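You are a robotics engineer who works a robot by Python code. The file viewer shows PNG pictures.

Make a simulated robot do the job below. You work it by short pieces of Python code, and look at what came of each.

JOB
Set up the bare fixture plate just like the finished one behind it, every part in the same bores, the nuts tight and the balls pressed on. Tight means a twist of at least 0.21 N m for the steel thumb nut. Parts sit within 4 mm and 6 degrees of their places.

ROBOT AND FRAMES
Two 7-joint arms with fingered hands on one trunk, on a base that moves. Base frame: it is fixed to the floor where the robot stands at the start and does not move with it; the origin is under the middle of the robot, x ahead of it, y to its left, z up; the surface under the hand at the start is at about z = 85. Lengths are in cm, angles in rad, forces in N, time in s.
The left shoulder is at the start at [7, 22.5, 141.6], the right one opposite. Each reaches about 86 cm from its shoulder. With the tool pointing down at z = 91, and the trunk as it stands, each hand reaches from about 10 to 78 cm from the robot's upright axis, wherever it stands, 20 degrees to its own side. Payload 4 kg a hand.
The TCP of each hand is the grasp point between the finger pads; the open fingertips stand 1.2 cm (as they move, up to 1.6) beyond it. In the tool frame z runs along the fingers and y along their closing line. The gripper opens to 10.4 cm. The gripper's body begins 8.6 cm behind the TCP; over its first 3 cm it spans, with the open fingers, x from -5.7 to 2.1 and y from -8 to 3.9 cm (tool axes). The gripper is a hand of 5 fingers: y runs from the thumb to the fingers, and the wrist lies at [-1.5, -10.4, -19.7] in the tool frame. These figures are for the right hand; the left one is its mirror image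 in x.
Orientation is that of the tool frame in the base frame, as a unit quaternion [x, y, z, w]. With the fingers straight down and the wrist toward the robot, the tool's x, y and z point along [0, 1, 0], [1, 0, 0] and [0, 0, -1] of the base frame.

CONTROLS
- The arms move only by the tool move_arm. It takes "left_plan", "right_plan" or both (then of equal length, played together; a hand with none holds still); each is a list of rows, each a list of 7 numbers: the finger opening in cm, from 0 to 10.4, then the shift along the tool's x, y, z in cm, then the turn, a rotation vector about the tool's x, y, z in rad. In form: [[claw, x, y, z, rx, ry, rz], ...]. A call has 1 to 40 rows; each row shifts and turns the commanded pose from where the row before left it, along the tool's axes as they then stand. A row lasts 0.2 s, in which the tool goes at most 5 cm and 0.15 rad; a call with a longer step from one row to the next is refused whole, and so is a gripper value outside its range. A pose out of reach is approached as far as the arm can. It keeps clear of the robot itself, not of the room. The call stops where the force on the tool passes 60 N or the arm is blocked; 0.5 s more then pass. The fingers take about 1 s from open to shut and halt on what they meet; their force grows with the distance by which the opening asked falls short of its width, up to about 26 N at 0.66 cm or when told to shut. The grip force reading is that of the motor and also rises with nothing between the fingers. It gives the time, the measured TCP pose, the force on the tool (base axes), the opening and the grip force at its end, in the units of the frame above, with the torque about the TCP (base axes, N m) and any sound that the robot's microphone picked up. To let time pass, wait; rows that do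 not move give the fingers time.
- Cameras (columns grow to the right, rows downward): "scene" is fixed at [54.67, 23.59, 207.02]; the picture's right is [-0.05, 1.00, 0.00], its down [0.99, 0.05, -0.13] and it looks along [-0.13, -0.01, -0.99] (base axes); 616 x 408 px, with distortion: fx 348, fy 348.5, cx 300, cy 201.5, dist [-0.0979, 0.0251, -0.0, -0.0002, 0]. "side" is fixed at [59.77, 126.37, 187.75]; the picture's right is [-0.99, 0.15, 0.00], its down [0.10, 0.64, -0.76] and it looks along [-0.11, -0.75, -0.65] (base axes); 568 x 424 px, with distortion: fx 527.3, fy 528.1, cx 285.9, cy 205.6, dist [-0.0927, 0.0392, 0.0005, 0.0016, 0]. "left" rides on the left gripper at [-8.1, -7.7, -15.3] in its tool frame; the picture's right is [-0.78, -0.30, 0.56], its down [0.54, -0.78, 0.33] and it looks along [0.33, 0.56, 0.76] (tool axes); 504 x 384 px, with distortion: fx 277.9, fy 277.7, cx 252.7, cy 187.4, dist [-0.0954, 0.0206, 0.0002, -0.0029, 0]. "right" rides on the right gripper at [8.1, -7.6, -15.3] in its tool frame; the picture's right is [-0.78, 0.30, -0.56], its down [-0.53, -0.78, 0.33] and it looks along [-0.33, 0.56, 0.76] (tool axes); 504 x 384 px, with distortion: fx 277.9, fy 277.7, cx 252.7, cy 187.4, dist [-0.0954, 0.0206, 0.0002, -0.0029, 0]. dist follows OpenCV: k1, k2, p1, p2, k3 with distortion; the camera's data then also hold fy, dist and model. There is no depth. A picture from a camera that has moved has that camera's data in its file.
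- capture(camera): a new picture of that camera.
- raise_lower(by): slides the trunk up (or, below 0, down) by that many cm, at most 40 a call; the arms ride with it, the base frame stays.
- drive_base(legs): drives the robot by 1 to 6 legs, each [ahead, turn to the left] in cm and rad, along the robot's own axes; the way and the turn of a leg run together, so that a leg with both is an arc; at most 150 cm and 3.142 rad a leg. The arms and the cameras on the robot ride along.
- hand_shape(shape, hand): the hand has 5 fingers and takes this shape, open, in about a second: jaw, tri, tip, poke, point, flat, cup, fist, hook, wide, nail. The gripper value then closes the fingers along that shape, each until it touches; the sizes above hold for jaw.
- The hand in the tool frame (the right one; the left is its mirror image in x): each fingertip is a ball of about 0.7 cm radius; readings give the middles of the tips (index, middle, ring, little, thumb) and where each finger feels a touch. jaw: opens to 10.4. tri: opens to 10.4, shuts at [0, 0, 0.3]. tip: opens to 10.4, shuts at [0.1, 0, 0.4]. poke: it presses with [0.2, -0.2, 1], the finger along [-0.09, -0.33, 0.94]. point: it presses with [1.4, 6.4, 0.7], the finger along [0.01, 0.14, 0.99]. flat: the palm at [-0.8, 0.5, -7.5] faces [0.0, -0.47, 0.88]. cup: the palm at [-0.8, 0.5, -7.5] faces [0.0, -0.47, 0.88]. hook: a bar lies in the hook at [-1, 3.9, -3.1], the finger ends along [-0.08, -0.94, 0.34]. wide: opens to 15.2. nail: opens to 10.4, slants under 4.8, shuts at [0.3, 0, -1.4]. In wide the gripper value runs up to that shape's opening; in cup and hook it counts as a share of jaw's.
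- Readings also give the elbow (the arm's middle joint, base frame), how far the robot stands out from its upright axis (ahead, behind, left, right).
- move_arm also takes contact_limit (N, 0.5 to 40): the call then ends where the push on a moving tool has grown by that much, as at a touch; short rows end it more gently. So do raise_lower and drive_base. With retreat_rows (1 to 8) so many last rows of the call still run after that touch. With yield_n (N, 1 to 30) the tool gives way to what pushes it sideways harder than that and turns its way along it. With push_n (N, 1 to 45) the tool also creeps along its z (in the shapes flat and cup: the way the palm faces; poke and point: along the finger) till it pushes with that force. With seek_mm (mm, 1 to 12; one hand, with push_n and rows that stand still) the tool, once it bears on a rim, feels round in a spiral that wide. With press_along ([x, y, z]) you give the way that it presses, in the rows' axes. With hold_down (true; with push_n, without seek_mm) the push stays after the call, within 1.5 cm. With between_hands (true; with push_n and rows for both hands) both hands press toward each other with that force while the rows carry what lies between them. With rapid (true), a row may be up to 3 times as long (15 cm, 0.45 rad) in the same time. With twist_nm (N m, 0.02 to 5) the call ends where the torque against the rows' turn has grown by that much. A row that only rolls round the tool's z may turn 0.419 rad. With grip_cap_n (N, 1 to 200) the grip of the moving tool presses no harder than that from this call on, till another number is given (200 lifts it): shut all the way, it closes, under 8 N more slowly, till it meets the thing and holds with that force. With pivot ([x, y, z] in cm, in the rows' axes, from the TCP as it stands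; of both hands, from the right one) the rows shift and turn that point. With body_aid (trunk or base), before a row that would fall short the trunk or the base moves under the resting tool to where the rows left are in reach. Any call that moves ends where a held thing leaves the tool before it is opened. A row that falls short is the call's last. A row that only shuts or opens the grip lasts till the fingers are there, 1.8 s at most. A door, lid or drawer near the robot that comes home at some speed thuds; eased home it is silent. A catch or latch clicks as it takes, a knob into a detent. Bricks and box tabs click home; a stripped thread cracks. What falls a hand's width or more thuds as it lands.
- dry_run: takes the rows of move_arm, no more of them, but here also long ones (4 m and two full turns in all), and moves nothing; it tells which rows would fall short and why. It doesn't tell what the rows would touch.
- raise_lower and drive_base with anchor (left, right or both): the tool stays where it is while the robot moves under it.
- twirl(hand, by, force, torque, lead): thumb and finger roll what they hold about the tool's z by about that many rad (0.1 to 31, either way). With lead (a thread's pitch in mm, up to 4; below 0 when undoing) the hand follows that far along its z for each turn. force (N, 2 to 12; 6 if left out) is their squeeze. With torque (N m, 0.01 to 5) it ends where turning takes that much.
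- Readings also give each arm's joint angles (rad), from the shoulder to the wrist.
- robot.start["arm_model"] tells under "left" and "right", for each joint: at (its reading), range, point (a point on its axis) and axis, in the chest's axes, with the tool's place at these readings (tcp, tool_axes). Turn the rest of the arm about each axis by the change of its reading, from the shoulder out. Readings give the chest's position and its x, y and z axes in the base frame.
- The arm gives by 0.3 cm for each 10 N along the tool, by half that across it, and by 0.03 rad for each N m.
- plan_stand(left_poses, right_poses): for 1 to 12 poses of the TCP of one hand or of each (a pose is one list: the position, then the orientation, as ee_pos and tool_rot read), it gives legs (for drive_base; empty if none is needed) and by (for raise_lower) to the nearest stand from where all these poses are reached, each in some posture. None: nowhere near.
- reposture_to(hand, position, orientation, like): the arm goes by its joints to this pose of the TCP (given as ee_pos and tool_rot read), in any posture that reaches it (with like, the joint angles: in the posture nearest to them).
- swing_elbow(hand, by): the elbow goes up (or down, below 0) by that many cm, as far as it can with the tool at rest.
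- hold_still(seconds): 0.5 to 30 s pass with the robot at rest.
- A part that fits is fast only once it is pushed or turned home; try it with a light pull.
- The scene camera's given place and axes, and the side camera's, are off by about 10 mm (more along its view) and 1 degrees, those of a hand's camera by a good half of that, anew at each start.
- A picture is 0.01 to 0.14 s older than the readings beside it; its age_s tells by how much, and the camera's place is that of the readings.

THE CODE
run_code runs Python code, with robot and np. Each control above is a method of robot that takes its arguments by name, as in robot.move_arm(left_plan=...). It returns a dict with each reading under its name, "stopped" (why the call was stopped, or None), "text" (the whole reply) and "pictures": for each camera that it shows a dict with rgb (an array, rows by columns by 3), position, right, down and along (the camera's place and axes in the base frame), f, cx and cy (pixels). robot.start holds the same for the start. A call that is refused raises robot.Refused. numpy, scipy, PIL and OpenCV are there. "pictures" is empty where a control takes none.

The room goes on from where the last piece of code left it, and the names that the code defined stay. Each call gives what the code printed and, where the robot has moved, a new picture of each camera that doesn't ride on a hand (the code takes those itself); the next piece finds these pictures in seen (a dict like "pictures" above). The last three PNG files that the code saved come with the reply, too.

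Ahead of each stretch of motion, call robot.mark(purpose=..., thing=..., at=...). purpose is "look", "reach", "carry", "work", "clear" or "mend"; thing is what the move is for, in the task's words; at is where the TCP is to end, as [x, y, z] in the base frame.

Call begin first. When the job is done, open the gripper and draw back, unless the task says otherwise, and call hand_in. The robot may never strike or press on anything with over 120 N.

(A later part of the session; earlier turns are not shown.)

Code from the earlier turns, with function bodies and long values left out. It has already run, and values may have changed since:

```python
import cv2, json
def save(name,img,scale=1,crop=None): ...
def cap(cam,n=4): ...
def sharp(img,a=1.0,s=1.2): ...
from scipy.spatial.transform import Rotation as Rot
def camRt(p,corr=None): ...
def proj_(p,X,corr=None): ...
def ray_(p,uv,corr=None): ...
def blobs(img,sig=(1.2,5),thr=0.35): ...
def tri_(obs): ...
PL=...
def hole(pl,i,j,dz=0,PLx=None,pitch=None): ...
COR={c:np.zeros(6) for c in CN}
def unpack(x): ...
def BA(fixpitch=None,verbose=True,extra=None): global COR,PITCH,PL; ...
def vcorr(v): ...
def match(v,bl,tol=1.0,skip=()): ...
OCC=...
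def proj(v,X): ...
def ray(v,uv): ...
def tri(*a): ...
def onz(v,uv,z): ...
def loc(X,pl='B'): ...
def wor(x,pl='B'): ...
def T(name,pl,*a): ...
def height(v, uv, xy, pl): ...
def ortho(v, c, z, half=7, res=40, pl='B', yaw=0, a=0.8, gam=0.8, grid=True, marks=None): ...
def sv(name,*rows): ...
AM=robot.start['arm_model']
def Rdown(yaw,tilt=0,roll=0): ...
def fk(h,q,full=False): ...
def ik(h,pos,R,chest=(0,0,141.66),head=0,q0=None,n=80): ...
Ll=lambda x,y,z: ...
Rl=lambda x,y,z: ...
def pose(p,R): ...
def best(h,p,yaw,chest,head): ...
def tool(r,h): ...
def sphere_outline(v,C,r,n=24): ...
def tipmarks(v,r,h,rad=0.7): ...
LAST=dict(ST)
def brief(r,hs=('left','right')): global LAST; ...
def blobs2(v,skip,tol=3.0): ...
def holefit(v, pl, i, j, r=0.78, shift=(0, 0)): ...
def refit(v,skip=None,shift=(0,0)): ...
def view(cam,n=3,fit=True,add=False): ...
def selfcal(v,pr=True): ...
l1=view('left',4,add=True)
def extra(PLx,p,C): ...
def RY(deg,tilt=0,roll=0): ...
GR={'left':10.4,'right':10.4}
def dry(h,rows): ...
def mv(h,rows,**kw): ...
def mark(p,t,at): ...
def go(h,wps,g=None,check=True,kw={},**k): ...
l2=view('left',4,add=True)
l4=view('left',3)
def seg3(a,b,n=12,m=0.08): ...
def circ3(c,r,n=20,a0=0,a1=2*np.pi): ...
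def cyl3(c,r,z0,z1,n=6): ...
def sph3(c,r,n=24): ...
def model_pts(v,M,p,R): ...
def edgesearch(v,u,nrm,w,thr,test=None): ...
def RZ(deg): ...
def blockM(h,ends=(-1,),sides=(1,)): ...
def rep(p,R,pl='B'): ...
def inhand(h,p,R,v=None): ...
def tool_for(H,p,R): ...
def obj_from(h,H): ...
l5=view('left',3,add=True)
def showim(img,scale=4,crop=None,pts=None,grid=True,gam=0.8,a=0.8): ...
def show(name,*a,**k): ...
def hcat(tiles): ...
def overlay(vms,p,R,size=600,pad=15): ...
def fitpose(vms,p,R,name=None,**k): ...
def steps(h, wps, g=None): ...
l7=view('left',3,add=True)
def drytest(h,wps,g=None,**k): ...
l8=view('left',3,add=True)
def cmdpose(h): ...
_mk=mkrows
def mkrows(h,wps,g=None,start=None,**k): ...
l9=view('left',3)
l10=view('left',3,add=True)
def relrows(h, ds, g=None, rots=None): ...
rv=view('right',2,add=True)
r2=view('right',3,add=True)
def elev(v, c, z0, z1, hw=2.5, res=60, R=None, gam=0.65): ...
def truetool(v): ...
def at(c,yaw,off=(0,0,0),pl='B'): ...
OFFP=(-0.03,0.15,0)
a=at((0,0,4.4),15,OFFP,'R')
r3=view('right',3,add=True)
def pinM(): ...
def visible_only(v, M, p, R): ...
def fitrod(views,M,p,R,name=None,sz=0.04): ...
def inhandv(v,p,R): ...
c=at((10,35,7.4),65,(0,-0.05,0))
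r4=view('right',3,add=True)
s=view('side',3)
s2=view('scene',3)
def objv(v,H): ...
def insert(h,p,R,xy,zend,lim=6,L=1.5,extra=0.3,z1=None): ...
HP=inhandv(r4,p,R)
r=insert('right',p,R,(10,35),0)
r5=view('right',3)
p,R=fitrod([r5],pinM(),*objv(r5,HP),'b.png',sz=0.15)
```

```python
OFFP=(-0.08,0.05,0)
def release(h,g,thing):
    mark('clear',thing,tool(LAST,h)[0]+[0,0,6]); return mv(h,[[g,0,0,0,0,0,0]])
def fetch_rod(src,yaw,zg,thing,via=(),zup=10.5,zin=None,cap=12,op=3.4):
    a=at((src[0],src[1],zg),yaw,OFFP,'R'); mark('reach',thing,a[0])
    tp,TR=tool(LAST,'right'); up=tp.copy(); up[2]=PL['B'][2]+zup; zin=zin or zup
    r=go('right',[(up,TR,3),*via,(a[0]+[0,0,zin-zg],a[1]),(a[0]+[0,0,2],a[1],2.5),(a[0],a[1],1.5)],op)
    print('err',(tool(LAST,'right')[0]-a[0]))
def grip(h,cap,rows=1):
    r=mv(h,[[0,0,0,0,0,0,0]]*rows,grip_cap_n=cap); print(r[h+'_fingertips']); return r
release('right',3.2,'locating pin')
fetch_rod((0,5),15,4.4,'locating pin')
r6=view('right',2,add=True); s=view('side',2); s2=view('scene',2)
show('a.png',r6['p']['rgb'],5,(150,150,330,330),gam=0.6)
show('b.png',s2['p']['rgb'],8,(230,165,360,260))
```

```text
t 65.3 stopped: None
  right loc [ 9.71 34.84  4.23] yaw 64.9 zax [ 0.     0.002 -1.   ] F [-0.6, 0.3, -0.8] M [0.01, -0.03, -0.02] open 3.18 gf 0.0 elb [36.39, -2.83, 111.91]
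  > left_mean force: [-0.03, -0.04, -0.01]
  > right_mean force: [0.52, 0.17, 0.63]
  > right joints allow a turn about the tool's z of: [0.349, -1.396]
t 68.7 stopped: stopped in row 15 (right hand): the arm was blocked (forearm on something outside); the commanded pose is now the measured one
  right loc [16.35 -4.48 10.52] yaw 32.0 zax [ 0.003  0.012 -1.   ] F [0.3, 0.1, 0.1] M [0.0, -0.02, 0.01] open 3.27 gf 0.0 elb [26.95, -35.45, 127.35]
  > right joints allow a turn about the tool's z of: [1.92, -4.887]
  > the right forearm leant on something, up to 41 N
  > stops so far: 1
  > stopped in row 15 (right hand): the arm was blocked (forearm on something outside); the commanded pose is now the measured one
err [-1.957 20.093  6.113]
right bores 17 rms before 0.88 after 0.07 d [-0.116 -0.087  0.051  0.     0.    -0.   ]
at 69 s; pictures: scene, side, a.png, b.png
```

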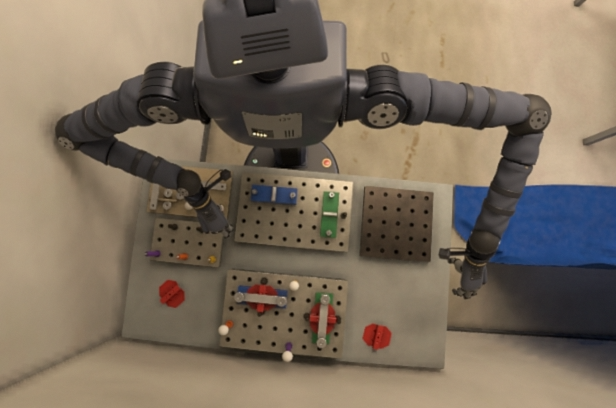

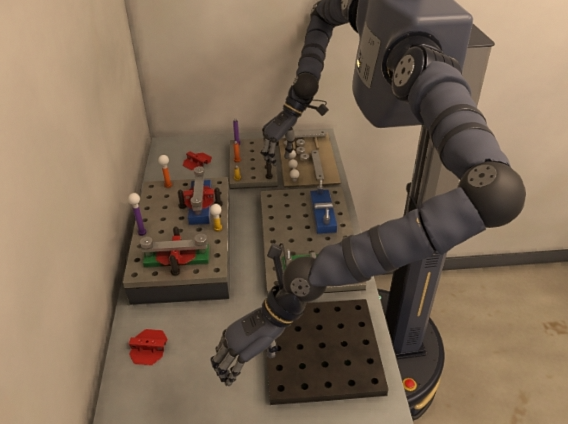

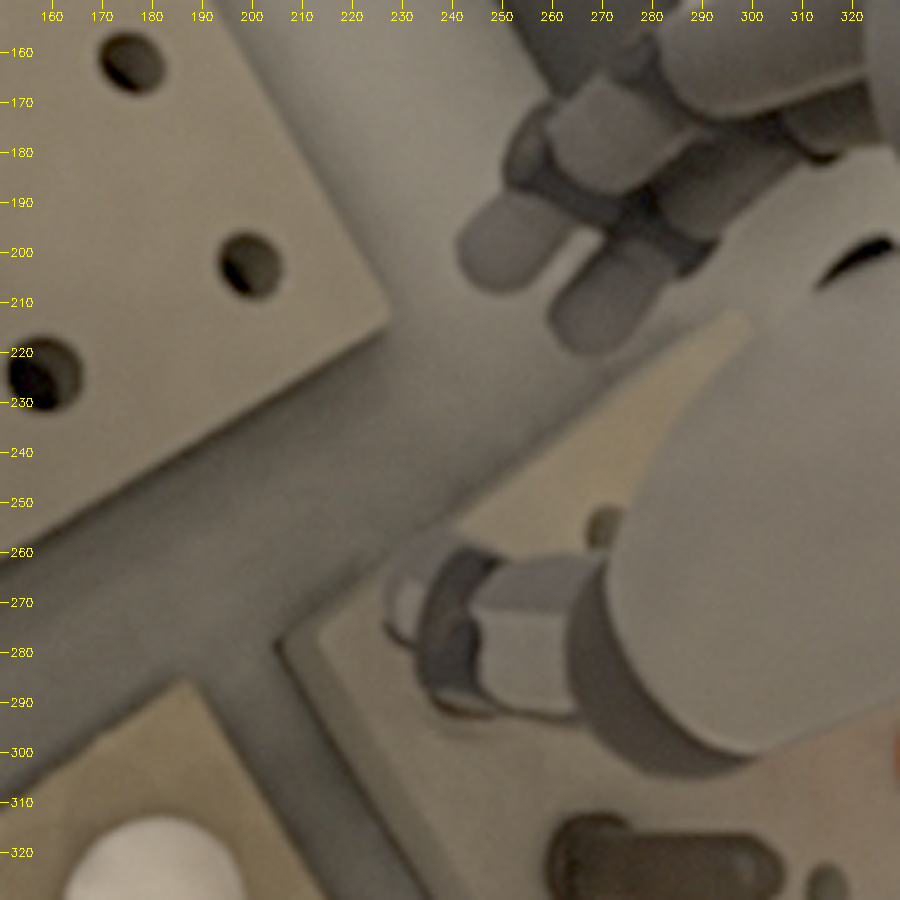

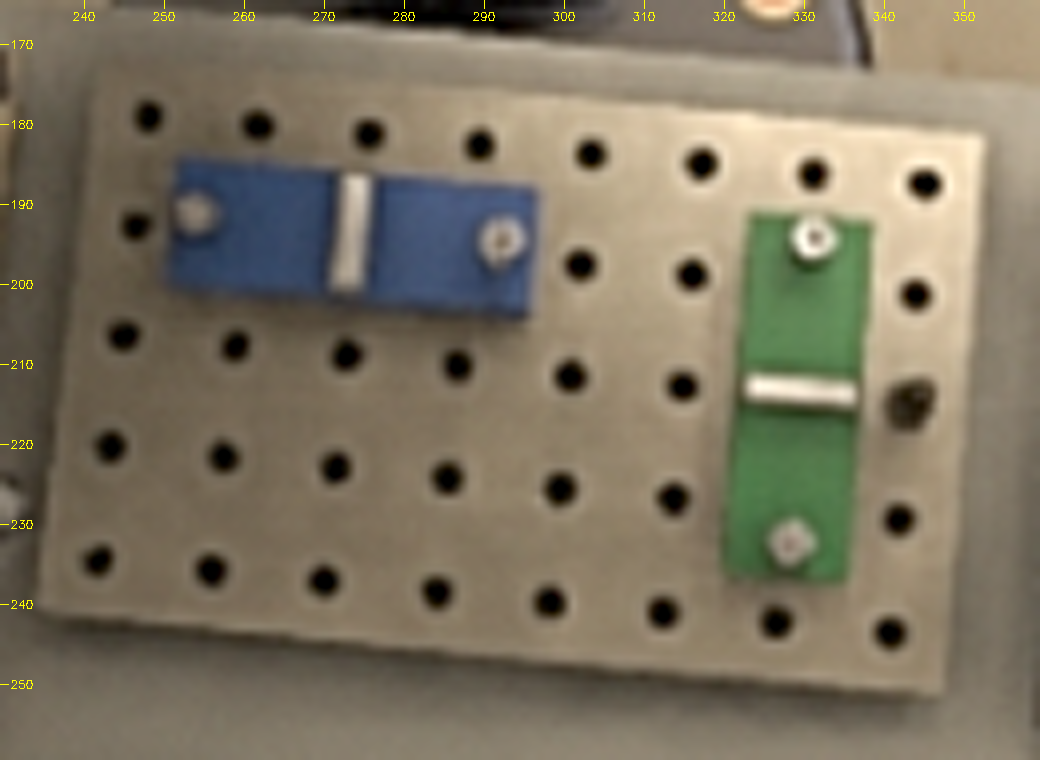

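```python
print(LAST['right_joint angles'],LAST['chest position'],LAST['trunk travel left (down, up)'],LAST['robot x, y, heading'],LAST['stands out'])
def chest(r=None):
    r=r or LAST; A=np.array(r['chest axes']); return np.array(r['chest position']),np.arctan2(A[0][1],A[0][0])
def fkw(h,q,r=None):
    c,hd=chest(r); Rh=Rot.from_euler('z',hd).as_matrix(); tp,TR,pts,axs=fk(h,q,True); return Rh@tp+c,Rh@TR,pts@Rh.T+c,axs@Rh.T
def simpath(h,q,poses,W=None,r=None,gain=0,qref=None):
    q=np.array(q,float); out=[]; W=np.ones(7) if W is None else np.array(W,float); lo,hi=np.array(AM[h]['range']).T
    for p,R in poses:
        for it in range(4):
            tp,TR,pts,axs=fkw(h,q,r); e=np.r_[(p-tp)/30,cv2.Rodrigues(R@TR.T)[0].ravel()]
            J=np.vstack([np.cross(axs,tp-pts).T/30,axs.T]); Ji=(J/W).T@np.linalg.inv((J/W)@J.T+1e-6*np.eye(6))
            q=q+Ji@e
            if it==0 and gain: q=q+(np.eye(7)-Ji@J)@(gain*((lo+hi)/2-q if qref is None else qref-q))
        out.append((q.copy(),fkw(h,q,r)[2][3]))
    return out
def rows2poses(start,rows):
    p,R=start; o=[]
    for w in rows:
        p=p+R@np.array(w[1:4]); R=R@Rot.from_rotvec(w[4:7]).as_matrix(); o.append((p,R))
    return o
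def trial(name,h,va,wps,vb,**k):
    st=tool(va['r'],h); ps=rows2poses(st,_mk(h,wps,start=st,vmax=2,wmax=0.07))
    print(name,'from',va['r'][h+'_joint angles'],'\n   true',vb['r'][h+'_joint angles'],vb['r'][h+'_elbow'])
    o=simpath(h,va['r'][h+'_joint angles'],ps,r=va['r'],**k); print('   pinv',o[-1][0],o[-1][1])
trial('A','right',rv,[(wor((0,0,13),'R'),RY(15)),tool(r2['r'],'right')],r2)
trial('B','right',r3,[(wor((18.5,-27,13.5)),RY(18)),(wor((11,30,13)),RY(62)),tool(r4['r'],'right')],r4)
trial('B2','right',r4,[tool(r5['r'],'right')],r5)
trial('C','right',r5,[(wor((9.7,34.8,10.5)),RY(65)),tool(r6['r'],'right')],r6)
trial('L1','left',l1,[tool(l2['r'],'left')],l2)
trial('L2','left',l4,[(wor((9,38,8.5)),RY(-65)),(wor((5,12,8)),RY(-3)),tool(l5['r'],'left')],l5)
trial('L3','left',l7,[(wor((5.1,10.2,10.8)),RY(0)),(wor((12,20,12)),RY(-25)),(wor((10,14.5,10),'L'),RY(-90)),tool(l8['r'],'left')],l8)
trial('L4','left',l9,[tool(l10['r'],'left')],l10)
```

```text
[0.201, 1.164, -1.19, 2.351, 0.007, -0.86, 1.021] [15.49, 16.58, 141.66] [-91.1, 2.9] [15.2, 16.61, 0.014] [52.9, 27.0, 61.6, 58.8]
A from [0.478, 0.288, -0.274, 2.234, 0.248, -1.977, 0.426] 
   true [-0.604, 0.464, 0.52, 1.962, 0.955, -0.99, -0.527] [7.74, -21.97, 116.97]
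   pinv [-0.602  0.457  0.525  1.961  0.957 -0.996 -0.536] [  7.82  -21.654 116.544]
B from [-0.611, 0.459, 0.536, 1.976, 0.956, -1.004, -0.529] 
   true [0.36, -0.051, -1.414, 1.646, 0.089, -1.148, 0.436] [34.42, -2.31, 110.73]
   pinv [-0.228 -0.329 -0.862  1.638 -0.202 -1.105 -0.316] [ 16.888   6.026 111.376]
B2 from [0.36, -0.051, -1.414, 1.646, 0.089, -1.148, 0.436] 
   true [0.433, -0.031, -1.534, 1.566, 0.098, -1.042, 0.569] [36.56, -2.78, 111.59]
   pinv [ 0.333 -0.036 -1.431  1.571  0.059 -1.053  0.447] [ 33.69   -2.617 110.537]
C from [0.433, -0.031, -1.534, 1.566, 0.098, -1.042, 0.569] 
   true [0.201, 1.164, -1.19, 2.351, 0.007, -0.86, 1.021] [26.95, -35.45, 127.35]
   pinv [ 0.214  1.167 -1.208  2.346  0.001 -0.854  1.028] [ 26.826 -35.459 127.556]
L1 from [0.565, 0.759, -0.419, 2.122, 0.639, -1.651, 0.661] 
   true [-0.529, 1.206, 0.01, 1.885, 1.775, -1.117, -1.621] [17.46, 69.84, 130.45]
   pinv [-0.528  1.213  0.009  1.888  1.779 -1.116 -1.621] [ 17.657  70.025 130.511]
L2 from [-0.384, 1.11, -0.134, 1.78, 1.702, -1.136, -1.665] 
   true [-0.346, 0.208, -1.14, 2.009, -0.778, -1.34, 1.047] [11.79, 44.02, 110.8]
   pinv [-1.071 -0.536 -0.463  2.007 -0.816 -0.482  0.095] [ -1.334  21.116 126.73 ]
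L3 from [-0.351, 0.202, -1.119, 1.922, -0.791, -1.281, 1.11] 
   true [0.267, 1.342, -1.066, 1.363, 2.265, -1.007, -2.168] [25.19, 70.65, 132.87]
   pinv [ 0.235  1.328 -1.022  1.345  2.251 -1.023 -2.171] [ 24.952  70.54  132.519]
L4 from [0.253, 1.419, -1.035, 1.459, 2.274, -0.991, -2.136] 
   true [0.326, 1.059, -1.227, 2.018, 1.25, -0.679, -0.949] [28.08, 67.01, 124.93]
   pinv [ 0.337  1.065 -1.239  2.024  1.252 -0.676 -0.947] [ 28.238  67.123 124.936]
at 69 s; pictures: none, as the robot has not moved
```

```python
def qnow(h): return np.array(LAST[h+'_joint angles'],float)
def ikw(h,p,R,like):
    o=simpath(h,like,[(a,b) for a,b in interp(fkw(h,like)[:2],(p,R),12)]); q=o[-1][0]
    for k in range(25): q=simpath(h,q,[(p,R)],gain=0.4,qref=np.array(like))[-1][0]
    return q
def interp(a,b,n):
    rv=Rot.from_matrix(b[1]@a[1].T).as_rotvec(); return [(a[0]+(b[0]-a[0])*s,Rot.from_rotvec(rv*s).as_matrix()@a[1]) for s in np.linspace(0,1,n+1)[1:]]
def jline(h,qa,qb,n=10):
    for s in np.linspace(0,1,n+1):
        tp,TR,pts,_=fkw(h,qa+(qb-qa)*s); print('  %.1f'%s,'tcp',loc(tp).round(1),'tilt %.0f'%np.degrees(np.arccos(-TR[2,2])),'elbow',pts[3].round(1),'wrist',pts[5].round(1))
QR=np.array([-0.604,0.464,0.52,1.962,0.955,-0.99,-0.527])
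a=at((0,5,11),15,OFFP,'R'); qb=ikw('right',*a,QR); print(qb); jline('right',qnow('right'),qb)
print('typical return'); q5=np.array(r5['r']['right_joint angles']); qa=simpath('right',q5,interp(tool(r5['r'],'right'),(wor((10,35,11)),RY(65)),4))[-1][0]; jline('right',qa,qb)
```

```text
[-0.611  0.405  0.486  2.146  0.82  -1.076 -0.385]
  0.0 tcp [16.5 -4.3 10.6] tilt 1 elbow [ 26.8 -35.4 127.3] wrist [ 37.4  -7.9 117.4]
  0.1 tcp [18.8 -3.1 11.4] tilt 2 elbow [ 26.2 -34.2 125.1] wrist [ 39.2  -7.  117.8]
  0.2 tcp [20.9 -2.5 12.1] tilt 3 elbow [ 25.1 -33.  123. ] wrist [ 40.9  -6.6 118.4]
  0.3 tcp [22.7 -2.7 12.8] tilt 4 elbow [ 23.7 -31.7 121. ] wrist [ 42.4  -6.9 118.8]
  0.4 tcp [24.3 -3.7 13.3] tilt 5 elbow [ 22.  -30.2 119.4] wrist [ 43.6  -7.9 119.2]
  0.5 tcp [25.4 -5.5 13.5] tilt 5 elbow [ 20.  -28.7 117.9] wrist [ 44.4  -9.6 119.4]
  0.6 tcp [25.9 -8.1 13.4] tilt 5 elbow [ 17.8 -27.1 116.8] wrist [ 44.7 -11.9 119.4]
  0.7 tcp [ 25.7 -11.5  13. ] tilt 4 elbow [ 15.3 -25.4 116.1] wrist [ 44.3 -14.7 119.1]
  0.8 tcp [ 24.6 -15.4  12.4] tilt 3 elbow [ 12.7 -23.7 115.7] wrist [ 43.1 -18.  118.7]
  0.9 tcp [ 22.6 -19.8  11.7] tilt 2 elbow [ 10.  -21.8 115.7] wrist [ 40.9 -21.6 118.3]
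code41:11: RuntimeWarning: invalid value encountered in arccos
  tp,TR,pts,_=fkw(h,qa+(qb-qa)*s); print('  %.1f'%s,'tcp',loc(tp).round(1),'tilt %.0f'%np.degrees(np.arccos(-TR[2,2])),'elbow',pts[3].round(1),'wrist',pts[5].round(1))
  1.0 tcp [ 19.4 -24.4  11. ] tilt nan elbow [  7.2 -19.9 116.1] wrist [ 37.8 -25.1 117.9]
typical return
  0.0 tcp [10. 35. 11.] tilt nan elbow [ 38.3  -2.2 112.7] wrist [ 38.   28.4 117.9]
  0.1 tcp [12.  33.7 12. ] tilt 8 elbow [ 35.5  -3.8 111.2] wrist [ 41.3  25.8 118.4]
  0.2 tcp [14.6 31.2 12.2] tilt 14 elbow [ 32.4  -5.5 110.1] wrist [ 44.4  22.1 118.1]
  0.3 tcp [17.4 27.3 11.7] tilt 19 elbow [ 29.3  -7.2 109.3] wrist [ 46.8  17.2 117. ]
  0.4 tcp [19.9 22.1 10.6] tilt 22 elbow [ 26.   -9.  108.9] wrist [ 48.3  11.5 115.5]
  0.5 tcp [21.8 15.7  9.2] tilt 23 elbow [ 22.6 -10.8 109. ] wrist [ 48.7   5.2 114.1]
  0.6 tcp [22.9  8.4  7.9] tilt 22 elbow [ 19.2 -12.7 109.5] wrist [ 48.   -1.4 113. ]
  0.7 tcp [23.1  0.3  7.2] tilt 19 elbow [ 16.  -14.5 110.5] wrist [ 46.3  -8.  112.7]
  0.8 tcp [22.4 -8.1  7.2] tilt 14 elbow [ 12.8 -16.4 112. ] wrist [ 43.8 -14.4 113.4]
  0.9 tcp [ 21.1 -16.5   8.5] tilt 8 elbow [  9.9 -18.2 113.8] wrist [ 40.8 -20.2 115.1]
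  1.0 tcp [ 19.4 -24.4  11. ] tilt nan elbow [  7.2 -19.9 116.1] wrist [ 37.8 -25.1 117.9]
at 69 s; pictures: none, as the robot has not moved
```

```python
def repost(h,p,R,like):
    r=robot.reposture_to(hand=h,position=[float(x) for x in p],orientation=[float(x) for x in Rot.from_matrix(R).as_quat()],like=[float(x) for x in like]); brief(r,(h,)); print(r[h+'_joint angles']); return r
mark('mend','right elbow off the wall, on the way to the locating pin',a[0])
r=repost('right',*a,qb)
WALL=-29.0
def elbowcheck(h,rows,start):
    o=simpath(h,qnow(h),rows2poses(start,rows)); E=np.array([e for q,e in o]); Wr=np.array([fkw(h,q)[2][5] for q,e in o])
    lo,hi=np.array(AM[h]['range']).T; mg=min(np.minimum(q-lo,hi-q).min() for q,e in o)
    print('  sim elbow y min %.1f max %.1f, z min %.1f, wrist y min %.1f, margin %.2f, end'%(E[:,1].min(),E[:,1].max(),E[:,2].min(),Wr[:,1].min(),mg),E[-1].round(0),o[-1][0].round(2))
    return E[:,1].min()>WALL and Wr[:,1].min()>-34
def go(h,wps,g=None,kw={},run=True,**k):
    st=cmdpose(h); rows=_mk(h,wps,g,start=st,**k)
    ok=elbowcheck(h,rows,st)
    d=robot.dry_run(**{h+'_plan':rows})['text'].split('\n')[0]
    if not run: print('  ',len(rows),'rows',d); return ok and 'every row' in d
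    if 'every row is in reach' not in d: print('DRY:',d); raise RuntimeError('dry run')
    if not ok: raise RuntimeError('elbow near wall')
    r=mv(h,rows,**kw)
    if r['stopped'] and not kw: raise RuntimeError('stopped')
    return r
a=at((0,5,4.4),15,OFFP,'R'); mark('reach','locating pin',a[0])
r=go('right',[(a[0]+[0,0,2],a[1],2.5),(a[0],a[1],1.5)])
print(tool(LAST,'right')[0]-a[0])
```

```text
t 72.1 stopped: None
  right loc [ 19.3  -24.44  10.97] yaw 15.2 zax [-0.004  0.001 -1.   ] F [0.1, 0.6, 1.0] M [0.01, -0.03, -0.01] open 3.27 gf 0.1 elb [7.03, -20.54, 116.66]
  > the right forearm leant on something, up to 5 N
  > stops so far: 1
[-0.62, 0.429, 0.475, 2.147, 0.824, -1.063, -0.363]
  sim elbow y min -20.4 max -19.0, z min 115.3, wrist y min -25.1, margin 0.38, end [  8. -19. 115.] [-0.59  0.38  0.38  1.96  0.8  -0.91 -0.48]
t 73.4 stopped: None
  right loc [ 19.48 -24.6    4.35] yaw 15.2 zax [-0.004  0.001 -1.   ] F [0.1, -0.3, -0.2] M [0.01, 0.02, 0.01] open 3.27 gf 0.1 elb [7.81, -19.62, 115.43]
  > right joints allow a turn about the tool's z of: [0.698, -3.491]
  > stops so far: 1
[ 0.043 -0.167 -0.057]
at 73 s; pictures: scene, side
```

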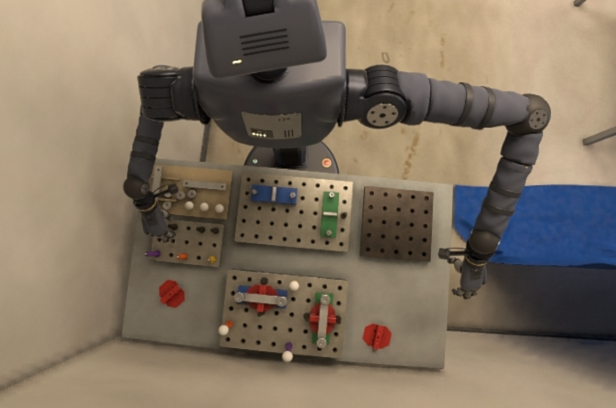

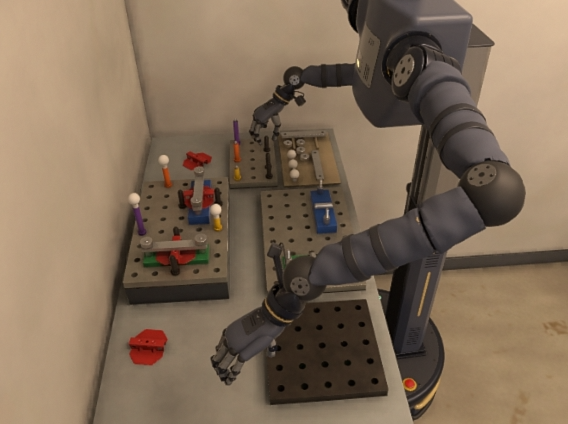

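```python
OCC|={('B',1,1),('B',1,2),('B',1,3),('B',1,6),('B',2,6),('B',3,6),('B',2,7)}
OCC-={('L',i,j) for i in(1,2,3) for j in (1,3)}|{('R',0,0)}
def carry_rod(dst,yaw,zg,thing,via,zup=13.0,hover=3.0,off=(-0.1,0.05,0),M=None):
    global HP
    c=at((dst[0],dst[1],zg+hover),yaw,off); mark('carry',thing,c[0]-[0,0,hover])
    tp,TR=tool(LAST,'right'); u1=tp+[0,0,2.2]; u2=tp.copy(); u2[2]=PL['B'][2]+zup
    r=go('right',[(u1,TR,1.2),(u2,TR,3),*via,(c[0]+[0,0,2.0],c[1],2.5),(c[0],c[1],1.5)])
    v=view('right',3,add=True); tp,TR=truetool(v)
    p,R=fitrod([v],M or pinM(),tp+TR@np.array([off[0],off[1],zg]),RZ(0),'b.png'); rep(p,R); HP=inhandv(v,p,R); print('in hand',HP[0])
    return v,p,R
grip('right',12)
zg=loc(tool(LAST,'right')[0])[2]
v,p,R=carry_rod((10,25),55,4.38,'locating pin',[(wor((14,0,13)),RY(35)),(wor((10,24,12)),RY(55))])
```

```text
t 75.1 stopped: None
  right loc [ 19.47 -24.6    4.39] yaw 15.2 zax [-0.004  0.001 -1.   ] F [-0.9, -0.5, -0.1] M [-0.01, 0.0, -0.01] open 0.59 gf 8.2 elb [7.81, -19.62, 115.43]
  > left_mean force: [0.05, -0.06, -0.15]
  > right_mean force: [0.16, 0.12, 0.19]
  > right_touch: [[0.62, 0.69, 0.38], [-0.46, 0.59, 0.37], -, -, [0.01, -0.51, 0.24]]
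  > right joints allow a turn about the tool's z of: [0.698, -3.491]
  > stops so far: 1
[[0.88, 1.1, 0.42], [-0.92, 1.08, 0.51], [-2.54, -0.73, -5.94], [-3.57, -0.77, -6.42], [-0.02, -1.03, 0.24]]
  sim elbow y min -21.2 max 0.9, z min 111.4, wrist y min -25.4, margin 0.06, end [ 11.   1. 111.] [-0.41 -0.16 -0.75  1.95 -0.21 -1.1  -0.31]
t 79.7 stopped: None
  right loc [ 9.87 24.83  7.51] yaw 54.7 zax [ 0.  0. -1.] F [-0.7, 0.0, -0.9] M [0.01, 0.03, 0.01] open 0.58 gf 12.2 elb [20.21, -6.71, 108.79]
  > right_touch: [[0.61, 0.71, 0.41], [-0.5, 0.56, 0.57], -, -, [0.02, -0.53, 0.29]]
  > right joints allow a turn about the tool's z of: [0.524, -2.618]
  > stops so far: 1
right bores 22 rms before 1.18 after 0.12 d [-0.126 -0.042 -0.034  0.002  0.     0.001]
fit [-0.185  0.163  0.006  0.032  0.063 -0.   ] sd [0.035 0.018 0.041 0.006 0.013 0.001] n [46] med res px 0.41
obj loc [ 9.68 25.07  3.12] yaw 0.06 up [ 0.063 -0.032  0.997]
in hand [0.146 0.076 4.374]
at 80 s; pictures: scene, side, b.png
```

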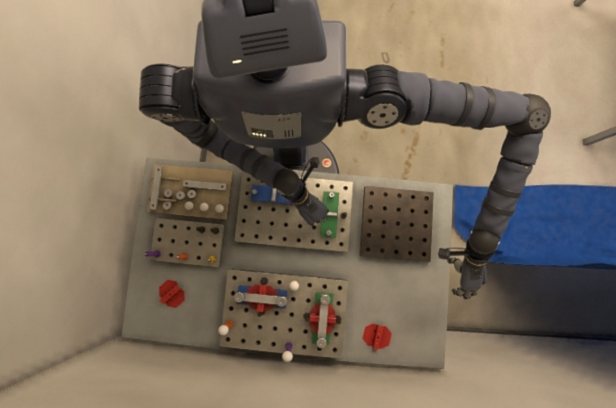

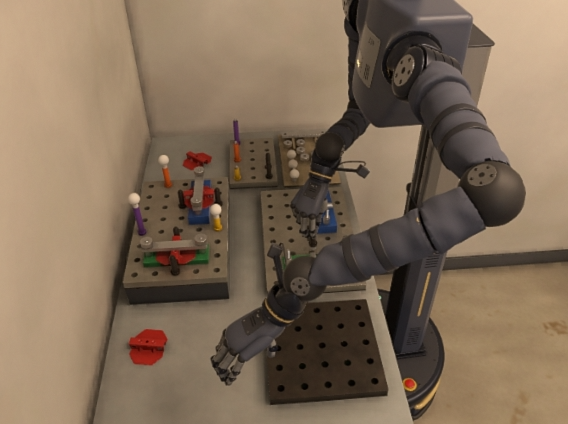

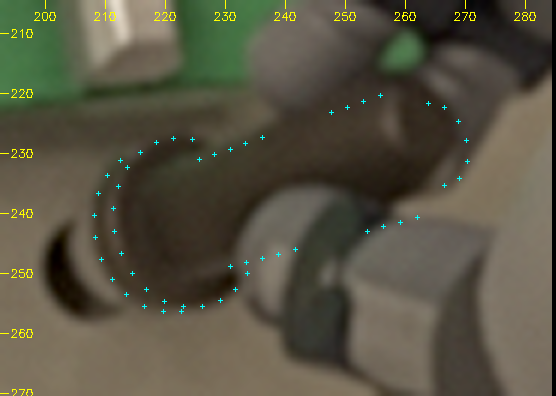

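```python
s=view('side',4)
p2,R2=fitrod([v,s],pinM(),p,R,'b.png'); rep(p2,R2)
c=wor((10,25,3.12))
sv('a.png',hcat([showim(v['p']['rgb'],8,(190,195,290,275),gam=0.5),elev(v,c,-4,7,2,80,gam=0.5),elev(s,c,-4,7,2,80)]))
```

```text
fit [ 0.023 -0.012 -0.007 -0.003 -0.011  0.   ] sd [0.027 0.017 0.029 0.006 0.009 0.001] n [47, 52] med res px 0.36
obj loc [ 9.7  25.06  3.11] yaw 0.04 up [ 0.053 -0.029  0.998]
at 80 s; pictures: b.png, a.png
```

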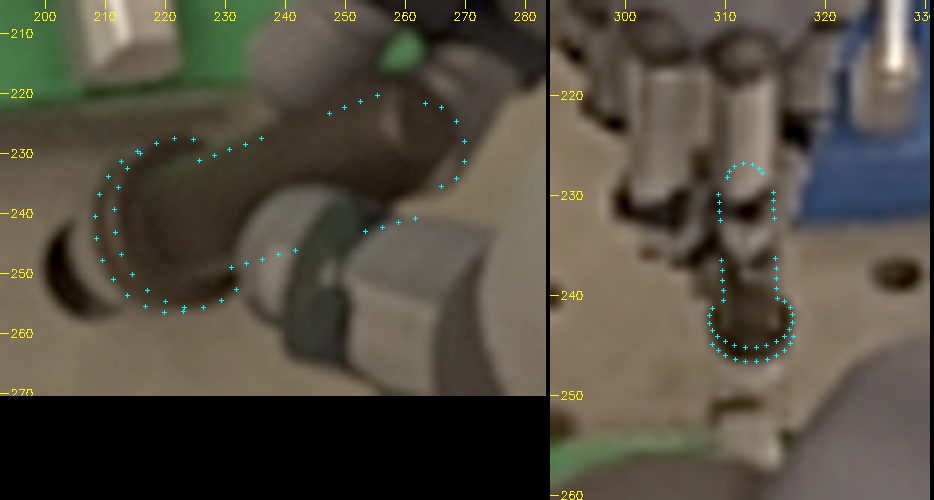

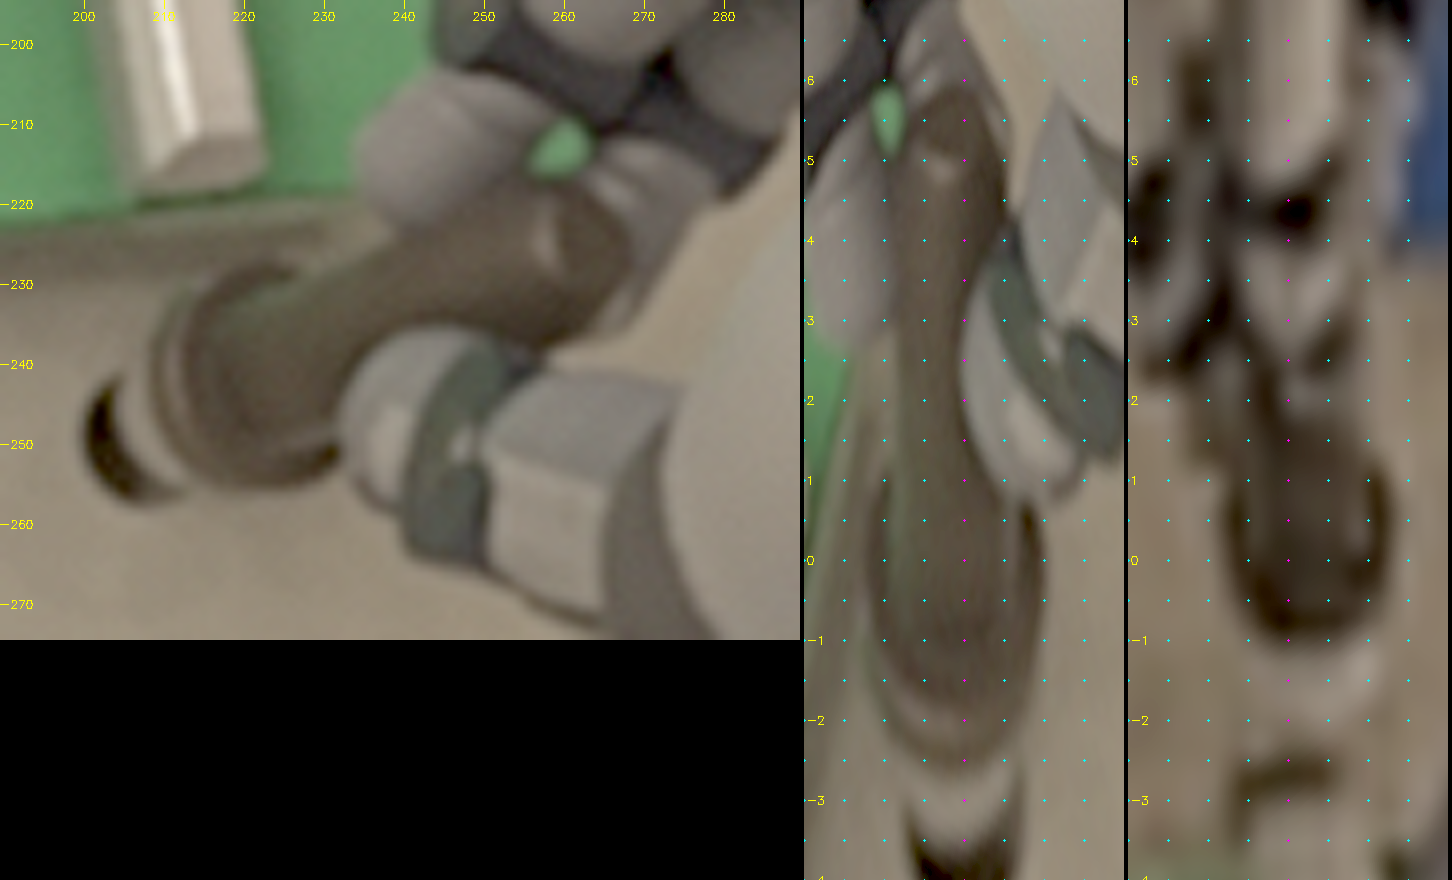

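```python
def upright(R,k=1.0):
    ax=np.cross(R[:,2],[0,0,1]); return Rot.from_rotvec(ax*k).as_matrix()@R
def lower(h,v,p,R,xy,zend,lim=6,k=0.8,extra=0.3,step=0.4,Rt=None,kw={},first=(0.25,0.35)):
    # bring the held thing (pose p,R seen in view v) upright over xy and straight down
    tp,TR=truetool(v); H=(TR.T@(p-tp),TR.T@R); l=loc(p); Rt=upright(R,k) if Rt is None else Rt
    res=(RZ(0).T@Rt)[:2,2]*0.75 if k<1 else 0
    xy=np.array(xy)+res; dz=l[2]-zend+extra-sum(first); n=max(1,int(np.ceil(dz/step)))
    ps=[(wor([*(l[:2]+0.7*(xy-l[:2])),l[2]-first[0]]),interp((p,R),(p,Rt),10)[6][1])]+[(wor([*xy,l[2]-sum(first)-dz*i/n]),Rt) for i in range(n+1)]
    a,A=tp,TR; rows=[]
    for q,Q in ps:
        b,B=tool_for(H,q,Q); rows.append([float(GR[h]),*map(float,A.T@(b-a)),*map(float,Rot.from_matrix(A.T@B).as_rotvec())]); a,A=b,B
    print('shift',xy-l[:2]); return mv(h,rows,**({'contact_limit':lim} if lim else {}),**kw)
r=lower('right',v,p2,R2,(10,25),0)
v=view('right',3); tp,TR=truetool(v)
p,R=fitrod([v],pinM(),wor((10,25,0)),RZ(0),'b.png'); rep(p,R)
```

```text
shift [ 0.304 -0.065]
t 82.5 stopped: stopped in row 10 (right hand): the force on the tool changed by as much as was asked; the commanded pose now lies on the row's line, as far along as the tool got
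  right loc [10.2  25.1   4.39] yaw 55.2 zax [ 0.038 -0.026 -0.999] F [-0.5, 0.1, 1.1] M [-0.03, 0.02, 0.0] open 0.58 gf 11.9 elb [19.83, -7.39, 108.66]
  > right_touch: [[0.57, 0.72, 0.43], [-0.44, 0.56, 0.46], -, -, [0.03, -0.58, 0.26]]
  > right joints allow a turn about the tool's z of: [0.524, -2.443]
  > stops so far: 1
  > stopped in row 10 (right hand): the force on the tool changed by as much as was asked; the commanded pose now lies on the row's line, as far along as the tool got
right bores 20 rms before 1.13 after 0.11 d [-0.043 -0.026  0.173  0.001  0.003  0.001]
fit [ 0.105  0.068  0.012 -0.002 -0.03  -0.   ] sd [0.029 0.018 0.045 0.006 0.012 0.001] n [42] med res px 0.35
obj loc [10.1  25.07  0.01] yaw 0.00 up [-0.03   0.002  1.   ]
at 82 s; pictures: scene, side, b.png
```

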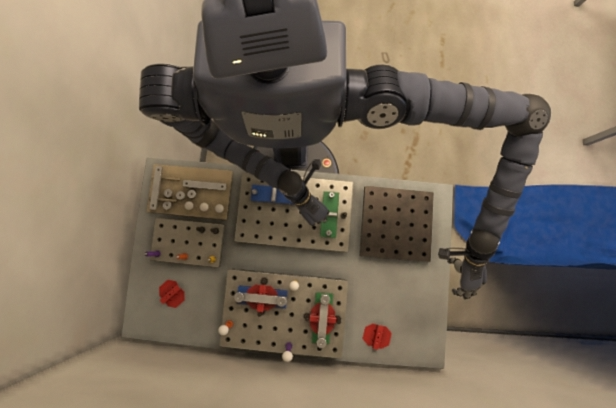

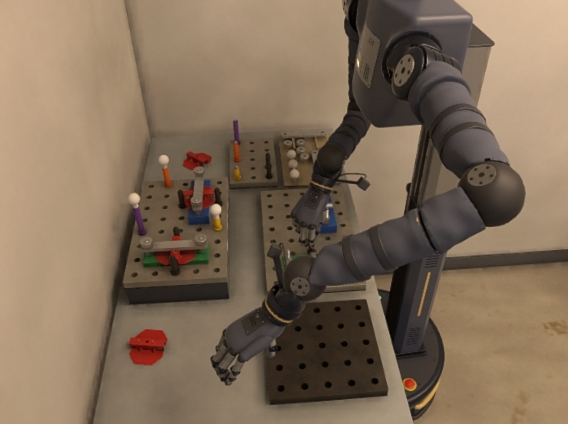

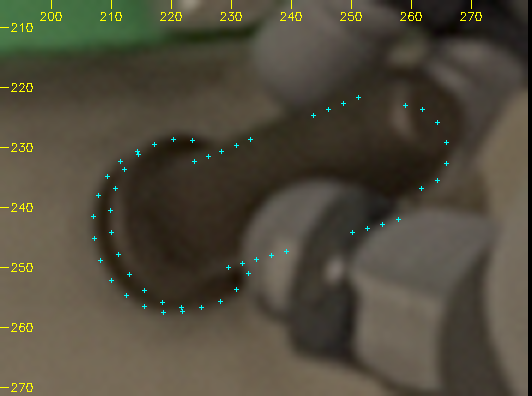

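```python
release('right',3.2,'locating pin')
OCC|={('B',2,5)}; OCC-={('R',0,1)}
def back(src,yaw,zg,via,zup=10.5,zin=None):
    a=at((src[0],src[1],zg),yaw,OFFP,'R'); tp,TR=tool(LAST,'right'); up=tp.copy(); up[2]=PL['B'][2]+zup; zin=zin or zup
    return [(up,TR,3),*via,(a[0]+[0,0,zin-zg],a[1]),(a[0]+[0,0,2],a[1],2.5),(a[0],a[1],1.5)]
st=cmdpose('right')
for yaw in (0,15,30):
  for via in [[],[(wor((20,15,10)),RY(55))],[(wor((22,15,10)),RY(10))],[(wor((12,0,10)),RY(55))],[(wor((12,15,10)),RY(0))]]:
    print(yaw,[loc(w[0]) for w in via],end=''); elbowcheck('right',_mk('right',back((0,15),yaw,4.4,via),start=st),st)
```

```text
t 83.9 stopped: None
  right loc [10.22 25.12  4.34] yaw 55.2 zax [ 0.038 -0.026 -0.999] F [0.3, -0.1, -0.2] M [0.0, -0.01, 0.01] open 3.11 gf 0.1 elb [19.83, -7.39, 108.66]
  > left_mean force: [-0.28, -0.11, 0.05]
  > right_mean force: [-0.11, -0.22, 0.4]
  > right joints allow a turn about the tool's z of: [0.524, -2.443]
  > stops so far: 1
0 []  sim elbow y min -26.7 max -6.7, z min 108.7, wrist y min -12.5, margin 0.15, end [ 10. -25. 118.] [-0.56  0.62 -0.17  2.13  0.02 -0.88  0.68]
0 [array([20., 15., 10.])]  sim elbow y min -24.3 max -6.7, z min 108.7, wrist y min -12.5, margin 0.19, end [  9. -23. 117.] [-0.58  0.53 -0.1   2.13  0.05 -0.88  0.55]
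0 [array([22., 15., 10.])]  sim elbow y min -23.9 max -4.4, z min 108.7, wrist y min -12.5, margin 0.19, end [  9. -23. 117.] [-0.58  0.53 -0.1   2.13  0.05 -0.88  0.55]
0 [array([12.,  0., 10.])]  sim elbow y min -31.1 max -6.7, z min 108.7, wrist y min -12.5, margin 0.15, end [ 10. -25. 118.] [-0.56  0.63 -0.18  2.13  0.02 -0.88  0.7 ]
0 [array([12., 15., 10.])]  sim elbow y min -26.5 max -3.9, z min 108.7, wrist y min -12.5, margin 0.15, end [ 10. -25. 118.] [-0.56  0.62 -0.17  2.13  0.02 -0.88  0.68]
15 []  sim elbow y min -31.2 max -6.7, z min 108.7, wrist y min -15.2, margin 0.16, end [ 12. -30. 121.] [-0.55  0.8  -0.21  2.1   0.23 -0.72  0.5 ]
15 [array([20., 15., 10.])]  sim elbow y min -28.9 max -6.7, z min 108.7, wrist y min -15.2, margin 0.22, end [ 11. -27. 119.] [-0.57  0.7  -0.13  2.1   0.29 -0.75  0.35]
15 [array([22., 15., 10.])]  sim elbow y min -28.7 max -4.4, z min 108.7, wrist y min -15.2, margin 0.21, end [ 11. -27. 119.] [-0.57  0.7  -0.13  2.1   0.28 -0.75  0.35]
15 [array([12.,  0., 10.])]  sim elbow y min -32.6 max -6.7, z min 108.7, wrist y min -15.2, margin 0.16, end [ 13. -30. 121.] [-0.54  0.82 -0.23  2.1   0.21 -0.71  0.54]
15 [array([12., 15., 10.])]  sim elbow y min -31.3 max -4.0, z min 108.7, wrist y min -15.2, margin 0.15, end [ 13. -30. 121.] [-0.55  0.81 -0.22  2.1   0.22 -0.72  0.52]
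30 []  sim elbow y min -34.8 max -6.7, z min 108.7, wrist y min -17.6, margin 0.18, end [ 16. -33. 124.] [-0.48  0.98 -0.31  2.05  0.47 -0.56  0.28]
30 [array([20., 15., 10.])]  sim elbow y min -32.8 max -6.7, z min 108.7, wrist y min -17.6, margin 0.25, end [ 14. -31. 122.] [-0.53  0.88 -0.21  2.05  0.55 -0.62  0.1 ]
30 [array([22., 15., 10.])]  sim elbow y min -32.8 max -4.4, z min 108.7, wrist y min -17.6, margin 0.23, end [ 14. -31. 122.] [-0.53  0.89 -0.21  2.05  0.55 -0.61  0.11]
30 [array([12.,  0., 10.])]  sim elbow y min -35.6 max -6.7, z min 108.7, wrist y min -17.6, margin 0.16, end [ 17. -34. 125.] [-0.46  1.01 -0.35  2.05  0.44 -0.55  0.33]
30 [array([12., 15., 10.])]  sim elbow y min -35.0 max -4.0, z min 108.7, wrist y min -17.6, margin 0.15, end [ 16. -33. 124.] [-0.47  1.   -0.34  2.05  0.45 -0.55  0.31]
at 84 s; pictures: scene, side
```

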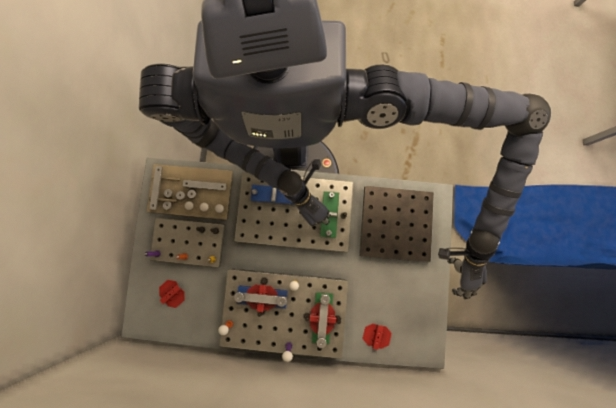

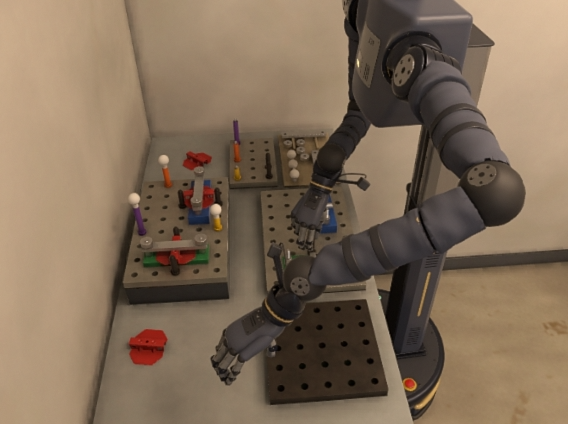

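```python
w=back((0,15),0,4.75,[(wor((18,12,10)),RY(35))]); mark('reach','locating pin',w[-1][0])
OFFP=(-0.03,0.08,0)
r=go('right',w,3.4); print(tool(LAST,'right')[0]-w[-1][0])
grip('right',12)
def carrywps(dst,yaw,zg,via,zup,hover=3.0,off=(-0.03,0.08,0)):
    c=at((dst[0],dst[1],zg+hover),yaw,off); tp,TR=tool(LAST,'right'); u1=tp+[0,0,2.2]; u2=tp.copy(); u2[2]=PL['B'][2]+zup
    return [(u1,TR,1.2),(u2,TR,3),*via,(c[0]+[0,0,2.0],c[1],2.5),(c[0],c[1],1.5)]
for yaw in (60,75):
    go('right',carrywps((0,10),yaw,4.75,[(wor((10,-9,11.5)),RY(15)),(wor((0,0,11)),RY(yaw-25))],11.5),run=False)
go('right',carrywps((0,10),-60,4.75,[(wor((10,-9,11.5)),RY(-15)),(wor((0,0,11)),RY(-40))],11.5),run=False)
```

```text
sim elbow y min -25.0 max -6.7, z min 108.7, wrist y min -12.5, margin 0.18, end [  9. -24. 117.] [-0.58  0.57 -0.12  2.14  0.04 -0.89  0.6 ]
t 87.6 stopped: None
  right loc [ 19.48 -14.25   4.91] yaw 0.1 zax [-0.001  0.001 -1.   ] F [0.1, -0.4, 0.2] M [-0.02, -0.01, -0.01] open 3.33 gf 0.0 elb [9.3, -24.29, 117.46]
  > right joints allow a turn about the tool's z of: [1.222, -0.873]
  > stops so far: 1
[0.041 0.164 0.153]
t 89.1 stopped: None
  right loc [ 19.49 -14.25   4.94] yaw 0.1 zax [-0.001  0.001 -1.   ] F [0.2, -0.3, 0.5] M [-0.01, 0.03, 0.03] open 0.55 gf 8.4 elb [9.3, -24.29, 117.46]
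  > left_mean force: [-0.08, 0.13, 0.04]
  > right_mean force: [0.19, 0.25, -0.05]
  > right_touch: [[0.43, 0.32, 0.4], [-0.5, 0.57, 0.57], -, -, [-0.08, -0.83, 0.32]]
  > right joints allow a turn about the tool's z of: [1.222, -0.873]
  > stops so far: 1
[[0.94, 0.59, 0.49], [-0.89, 1.03, 0.49], [-2.46, -0.72, -5.65], [-3.63, -0.79, -6.17], [-0.03, -1.44, 0.34]]
  sim elbow y min -26.6 max -21.5, z min 116.2, wrist y min -12.4, margin 0.00, end [  8. -21. 116.] [-0.56  0.53 -0.86  2.33 -0.11 -0.94 -0.02]
   17 rows every row is in reach
  sim elbow y min -29.3 max -24.0, z min 115.4, wrist y min -12.4, margin 0.00, end [ 14. -24. 115.] [-0.37  0.62 -0.95  2.32  0.14 -0.97 -0.2 ]
   18 rows every row is in reach
  sim elbow y min -25.7 max 10.9, z min 117.5, wrist y min -12.4, margin -0.11, end [ -2.  11. 127.] [-1.08 -0.51 -0.67  1.94 -1.59 -1.22  1.73]
   17 rows every row is in reach
at 89 s; pictures: scene, side
```

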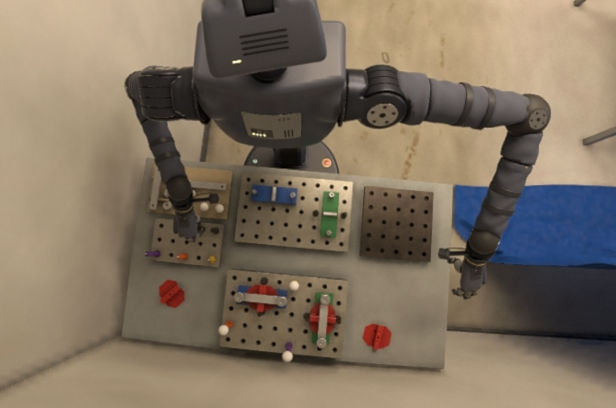

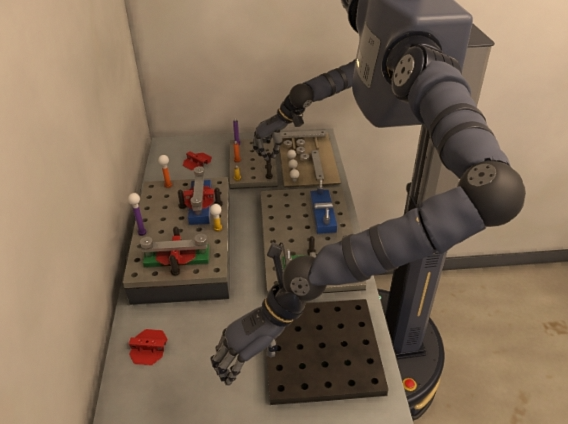

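```python
for yaw in (55,65):
    w=carrywps((0,10),yaw,4.9,[(wor((12,-8,9.8)),RY(10)),(wor((-0.3,1.5,9.5)),RY(yaw-30))],9.8); w[-2]=(w[-2][0]-[0,0,0.8],)+w[-2][1:]
    go('right',w,run=False)
```

```text
sim elbow y min -25.5 max -20.2, z min 116.4, wrist y min -12.4, margin 0.06, end [  7. -21. 116.] [-0.6   0.51 -0.85  2.33 -0.2  -0.94  0.07]
   16 rows every row is in reach
  sim elbow y min -25.5 max -22.9, z min 115.8, wrist y min -12.4, margin 0.06, end [ 11. -23. 116.] [-0.47  0.58 -0.91  2.33 -0.03 -0.96 -0.04]
   16 rows every row is in reach
at 89 s; pictures: scene, side
```

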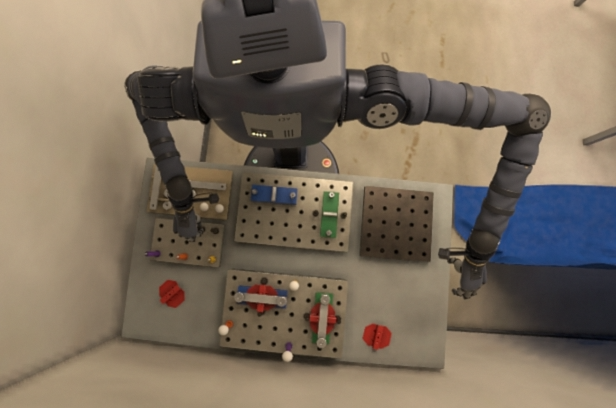

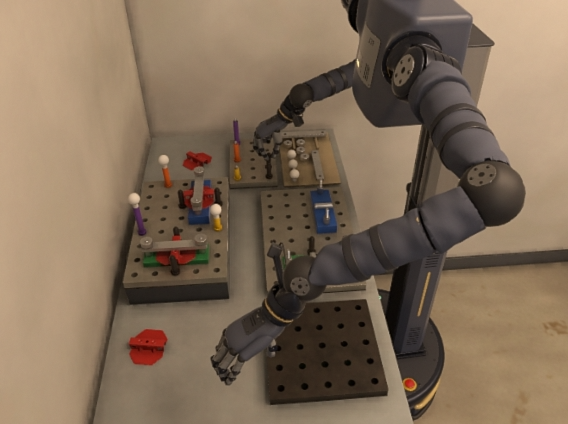

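```python
def measure_rod(zg,M=None,off=(-0.03,0.08),others=('side',)):
    v=view('right',3,add=True); tp,TR=truetool(v); vs=[v]+[view(c,3) for c in others]
    p,R=fitrod(vs,M or pinM(),tp+TR@np.array([off[0],off[1],zg]),RZ(0),'b.png'); rep(p,R); print('in hand',inhandv(v,p,R)[0],'tool',loc(tp)); return v,p,R
mark('carry','locating pin',wor((0,10,4.9)))
r=go('right',w)
v,p,R=measure_rod(4.9)
```

```text
sim elbow y min -25.5 max -22.9, z min 115.8, wrist y min -12.4, margin 0.06, end [ 11. -23. 116.] [-0.47  0.58 -0.91  2.33 -0.03 -0.96 -0.04]
t 92.8 stopped: None
  right loc [-0.1   9.89  7.93] yaw 65.2 zax [ 0.003 -0.003 -1.   ] F [0.5, -1.1, -0.3] M [0.03, 0.01, -0.01] open 0.29 gf 12.3 elb [11.24, -22.93, 116.02]
  > right_touch: [[0.31, 0.38, 0.44], [-0.67, 0.67, 0.49], -, -, [-0.2, -0.69, 0.3]]
  > right joints allow a turn about the tool's z of: [0.873, -4.538]
  > stops so far: 1
right bores 16 rms before 0.66 after 0.09 d [-0.091 -0.036  0.174  0.001  0.003  0.   ]
fit [-0.052 -0.26   0.135 -0.041  0.037 -0.   ] sd [0.03  0.019 0.05  0.006 0.011 0.001] n [50, 52] med res px 0.34
obj loc [-0.01  9.8   3.02] yaw -0.04 up [0.037 0.041 0.998]
in hand [-0.092 -0.178  4.765] tool [-0.047 10.009  7.789]
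at 93 s; pictures: scene, side, b.png
```

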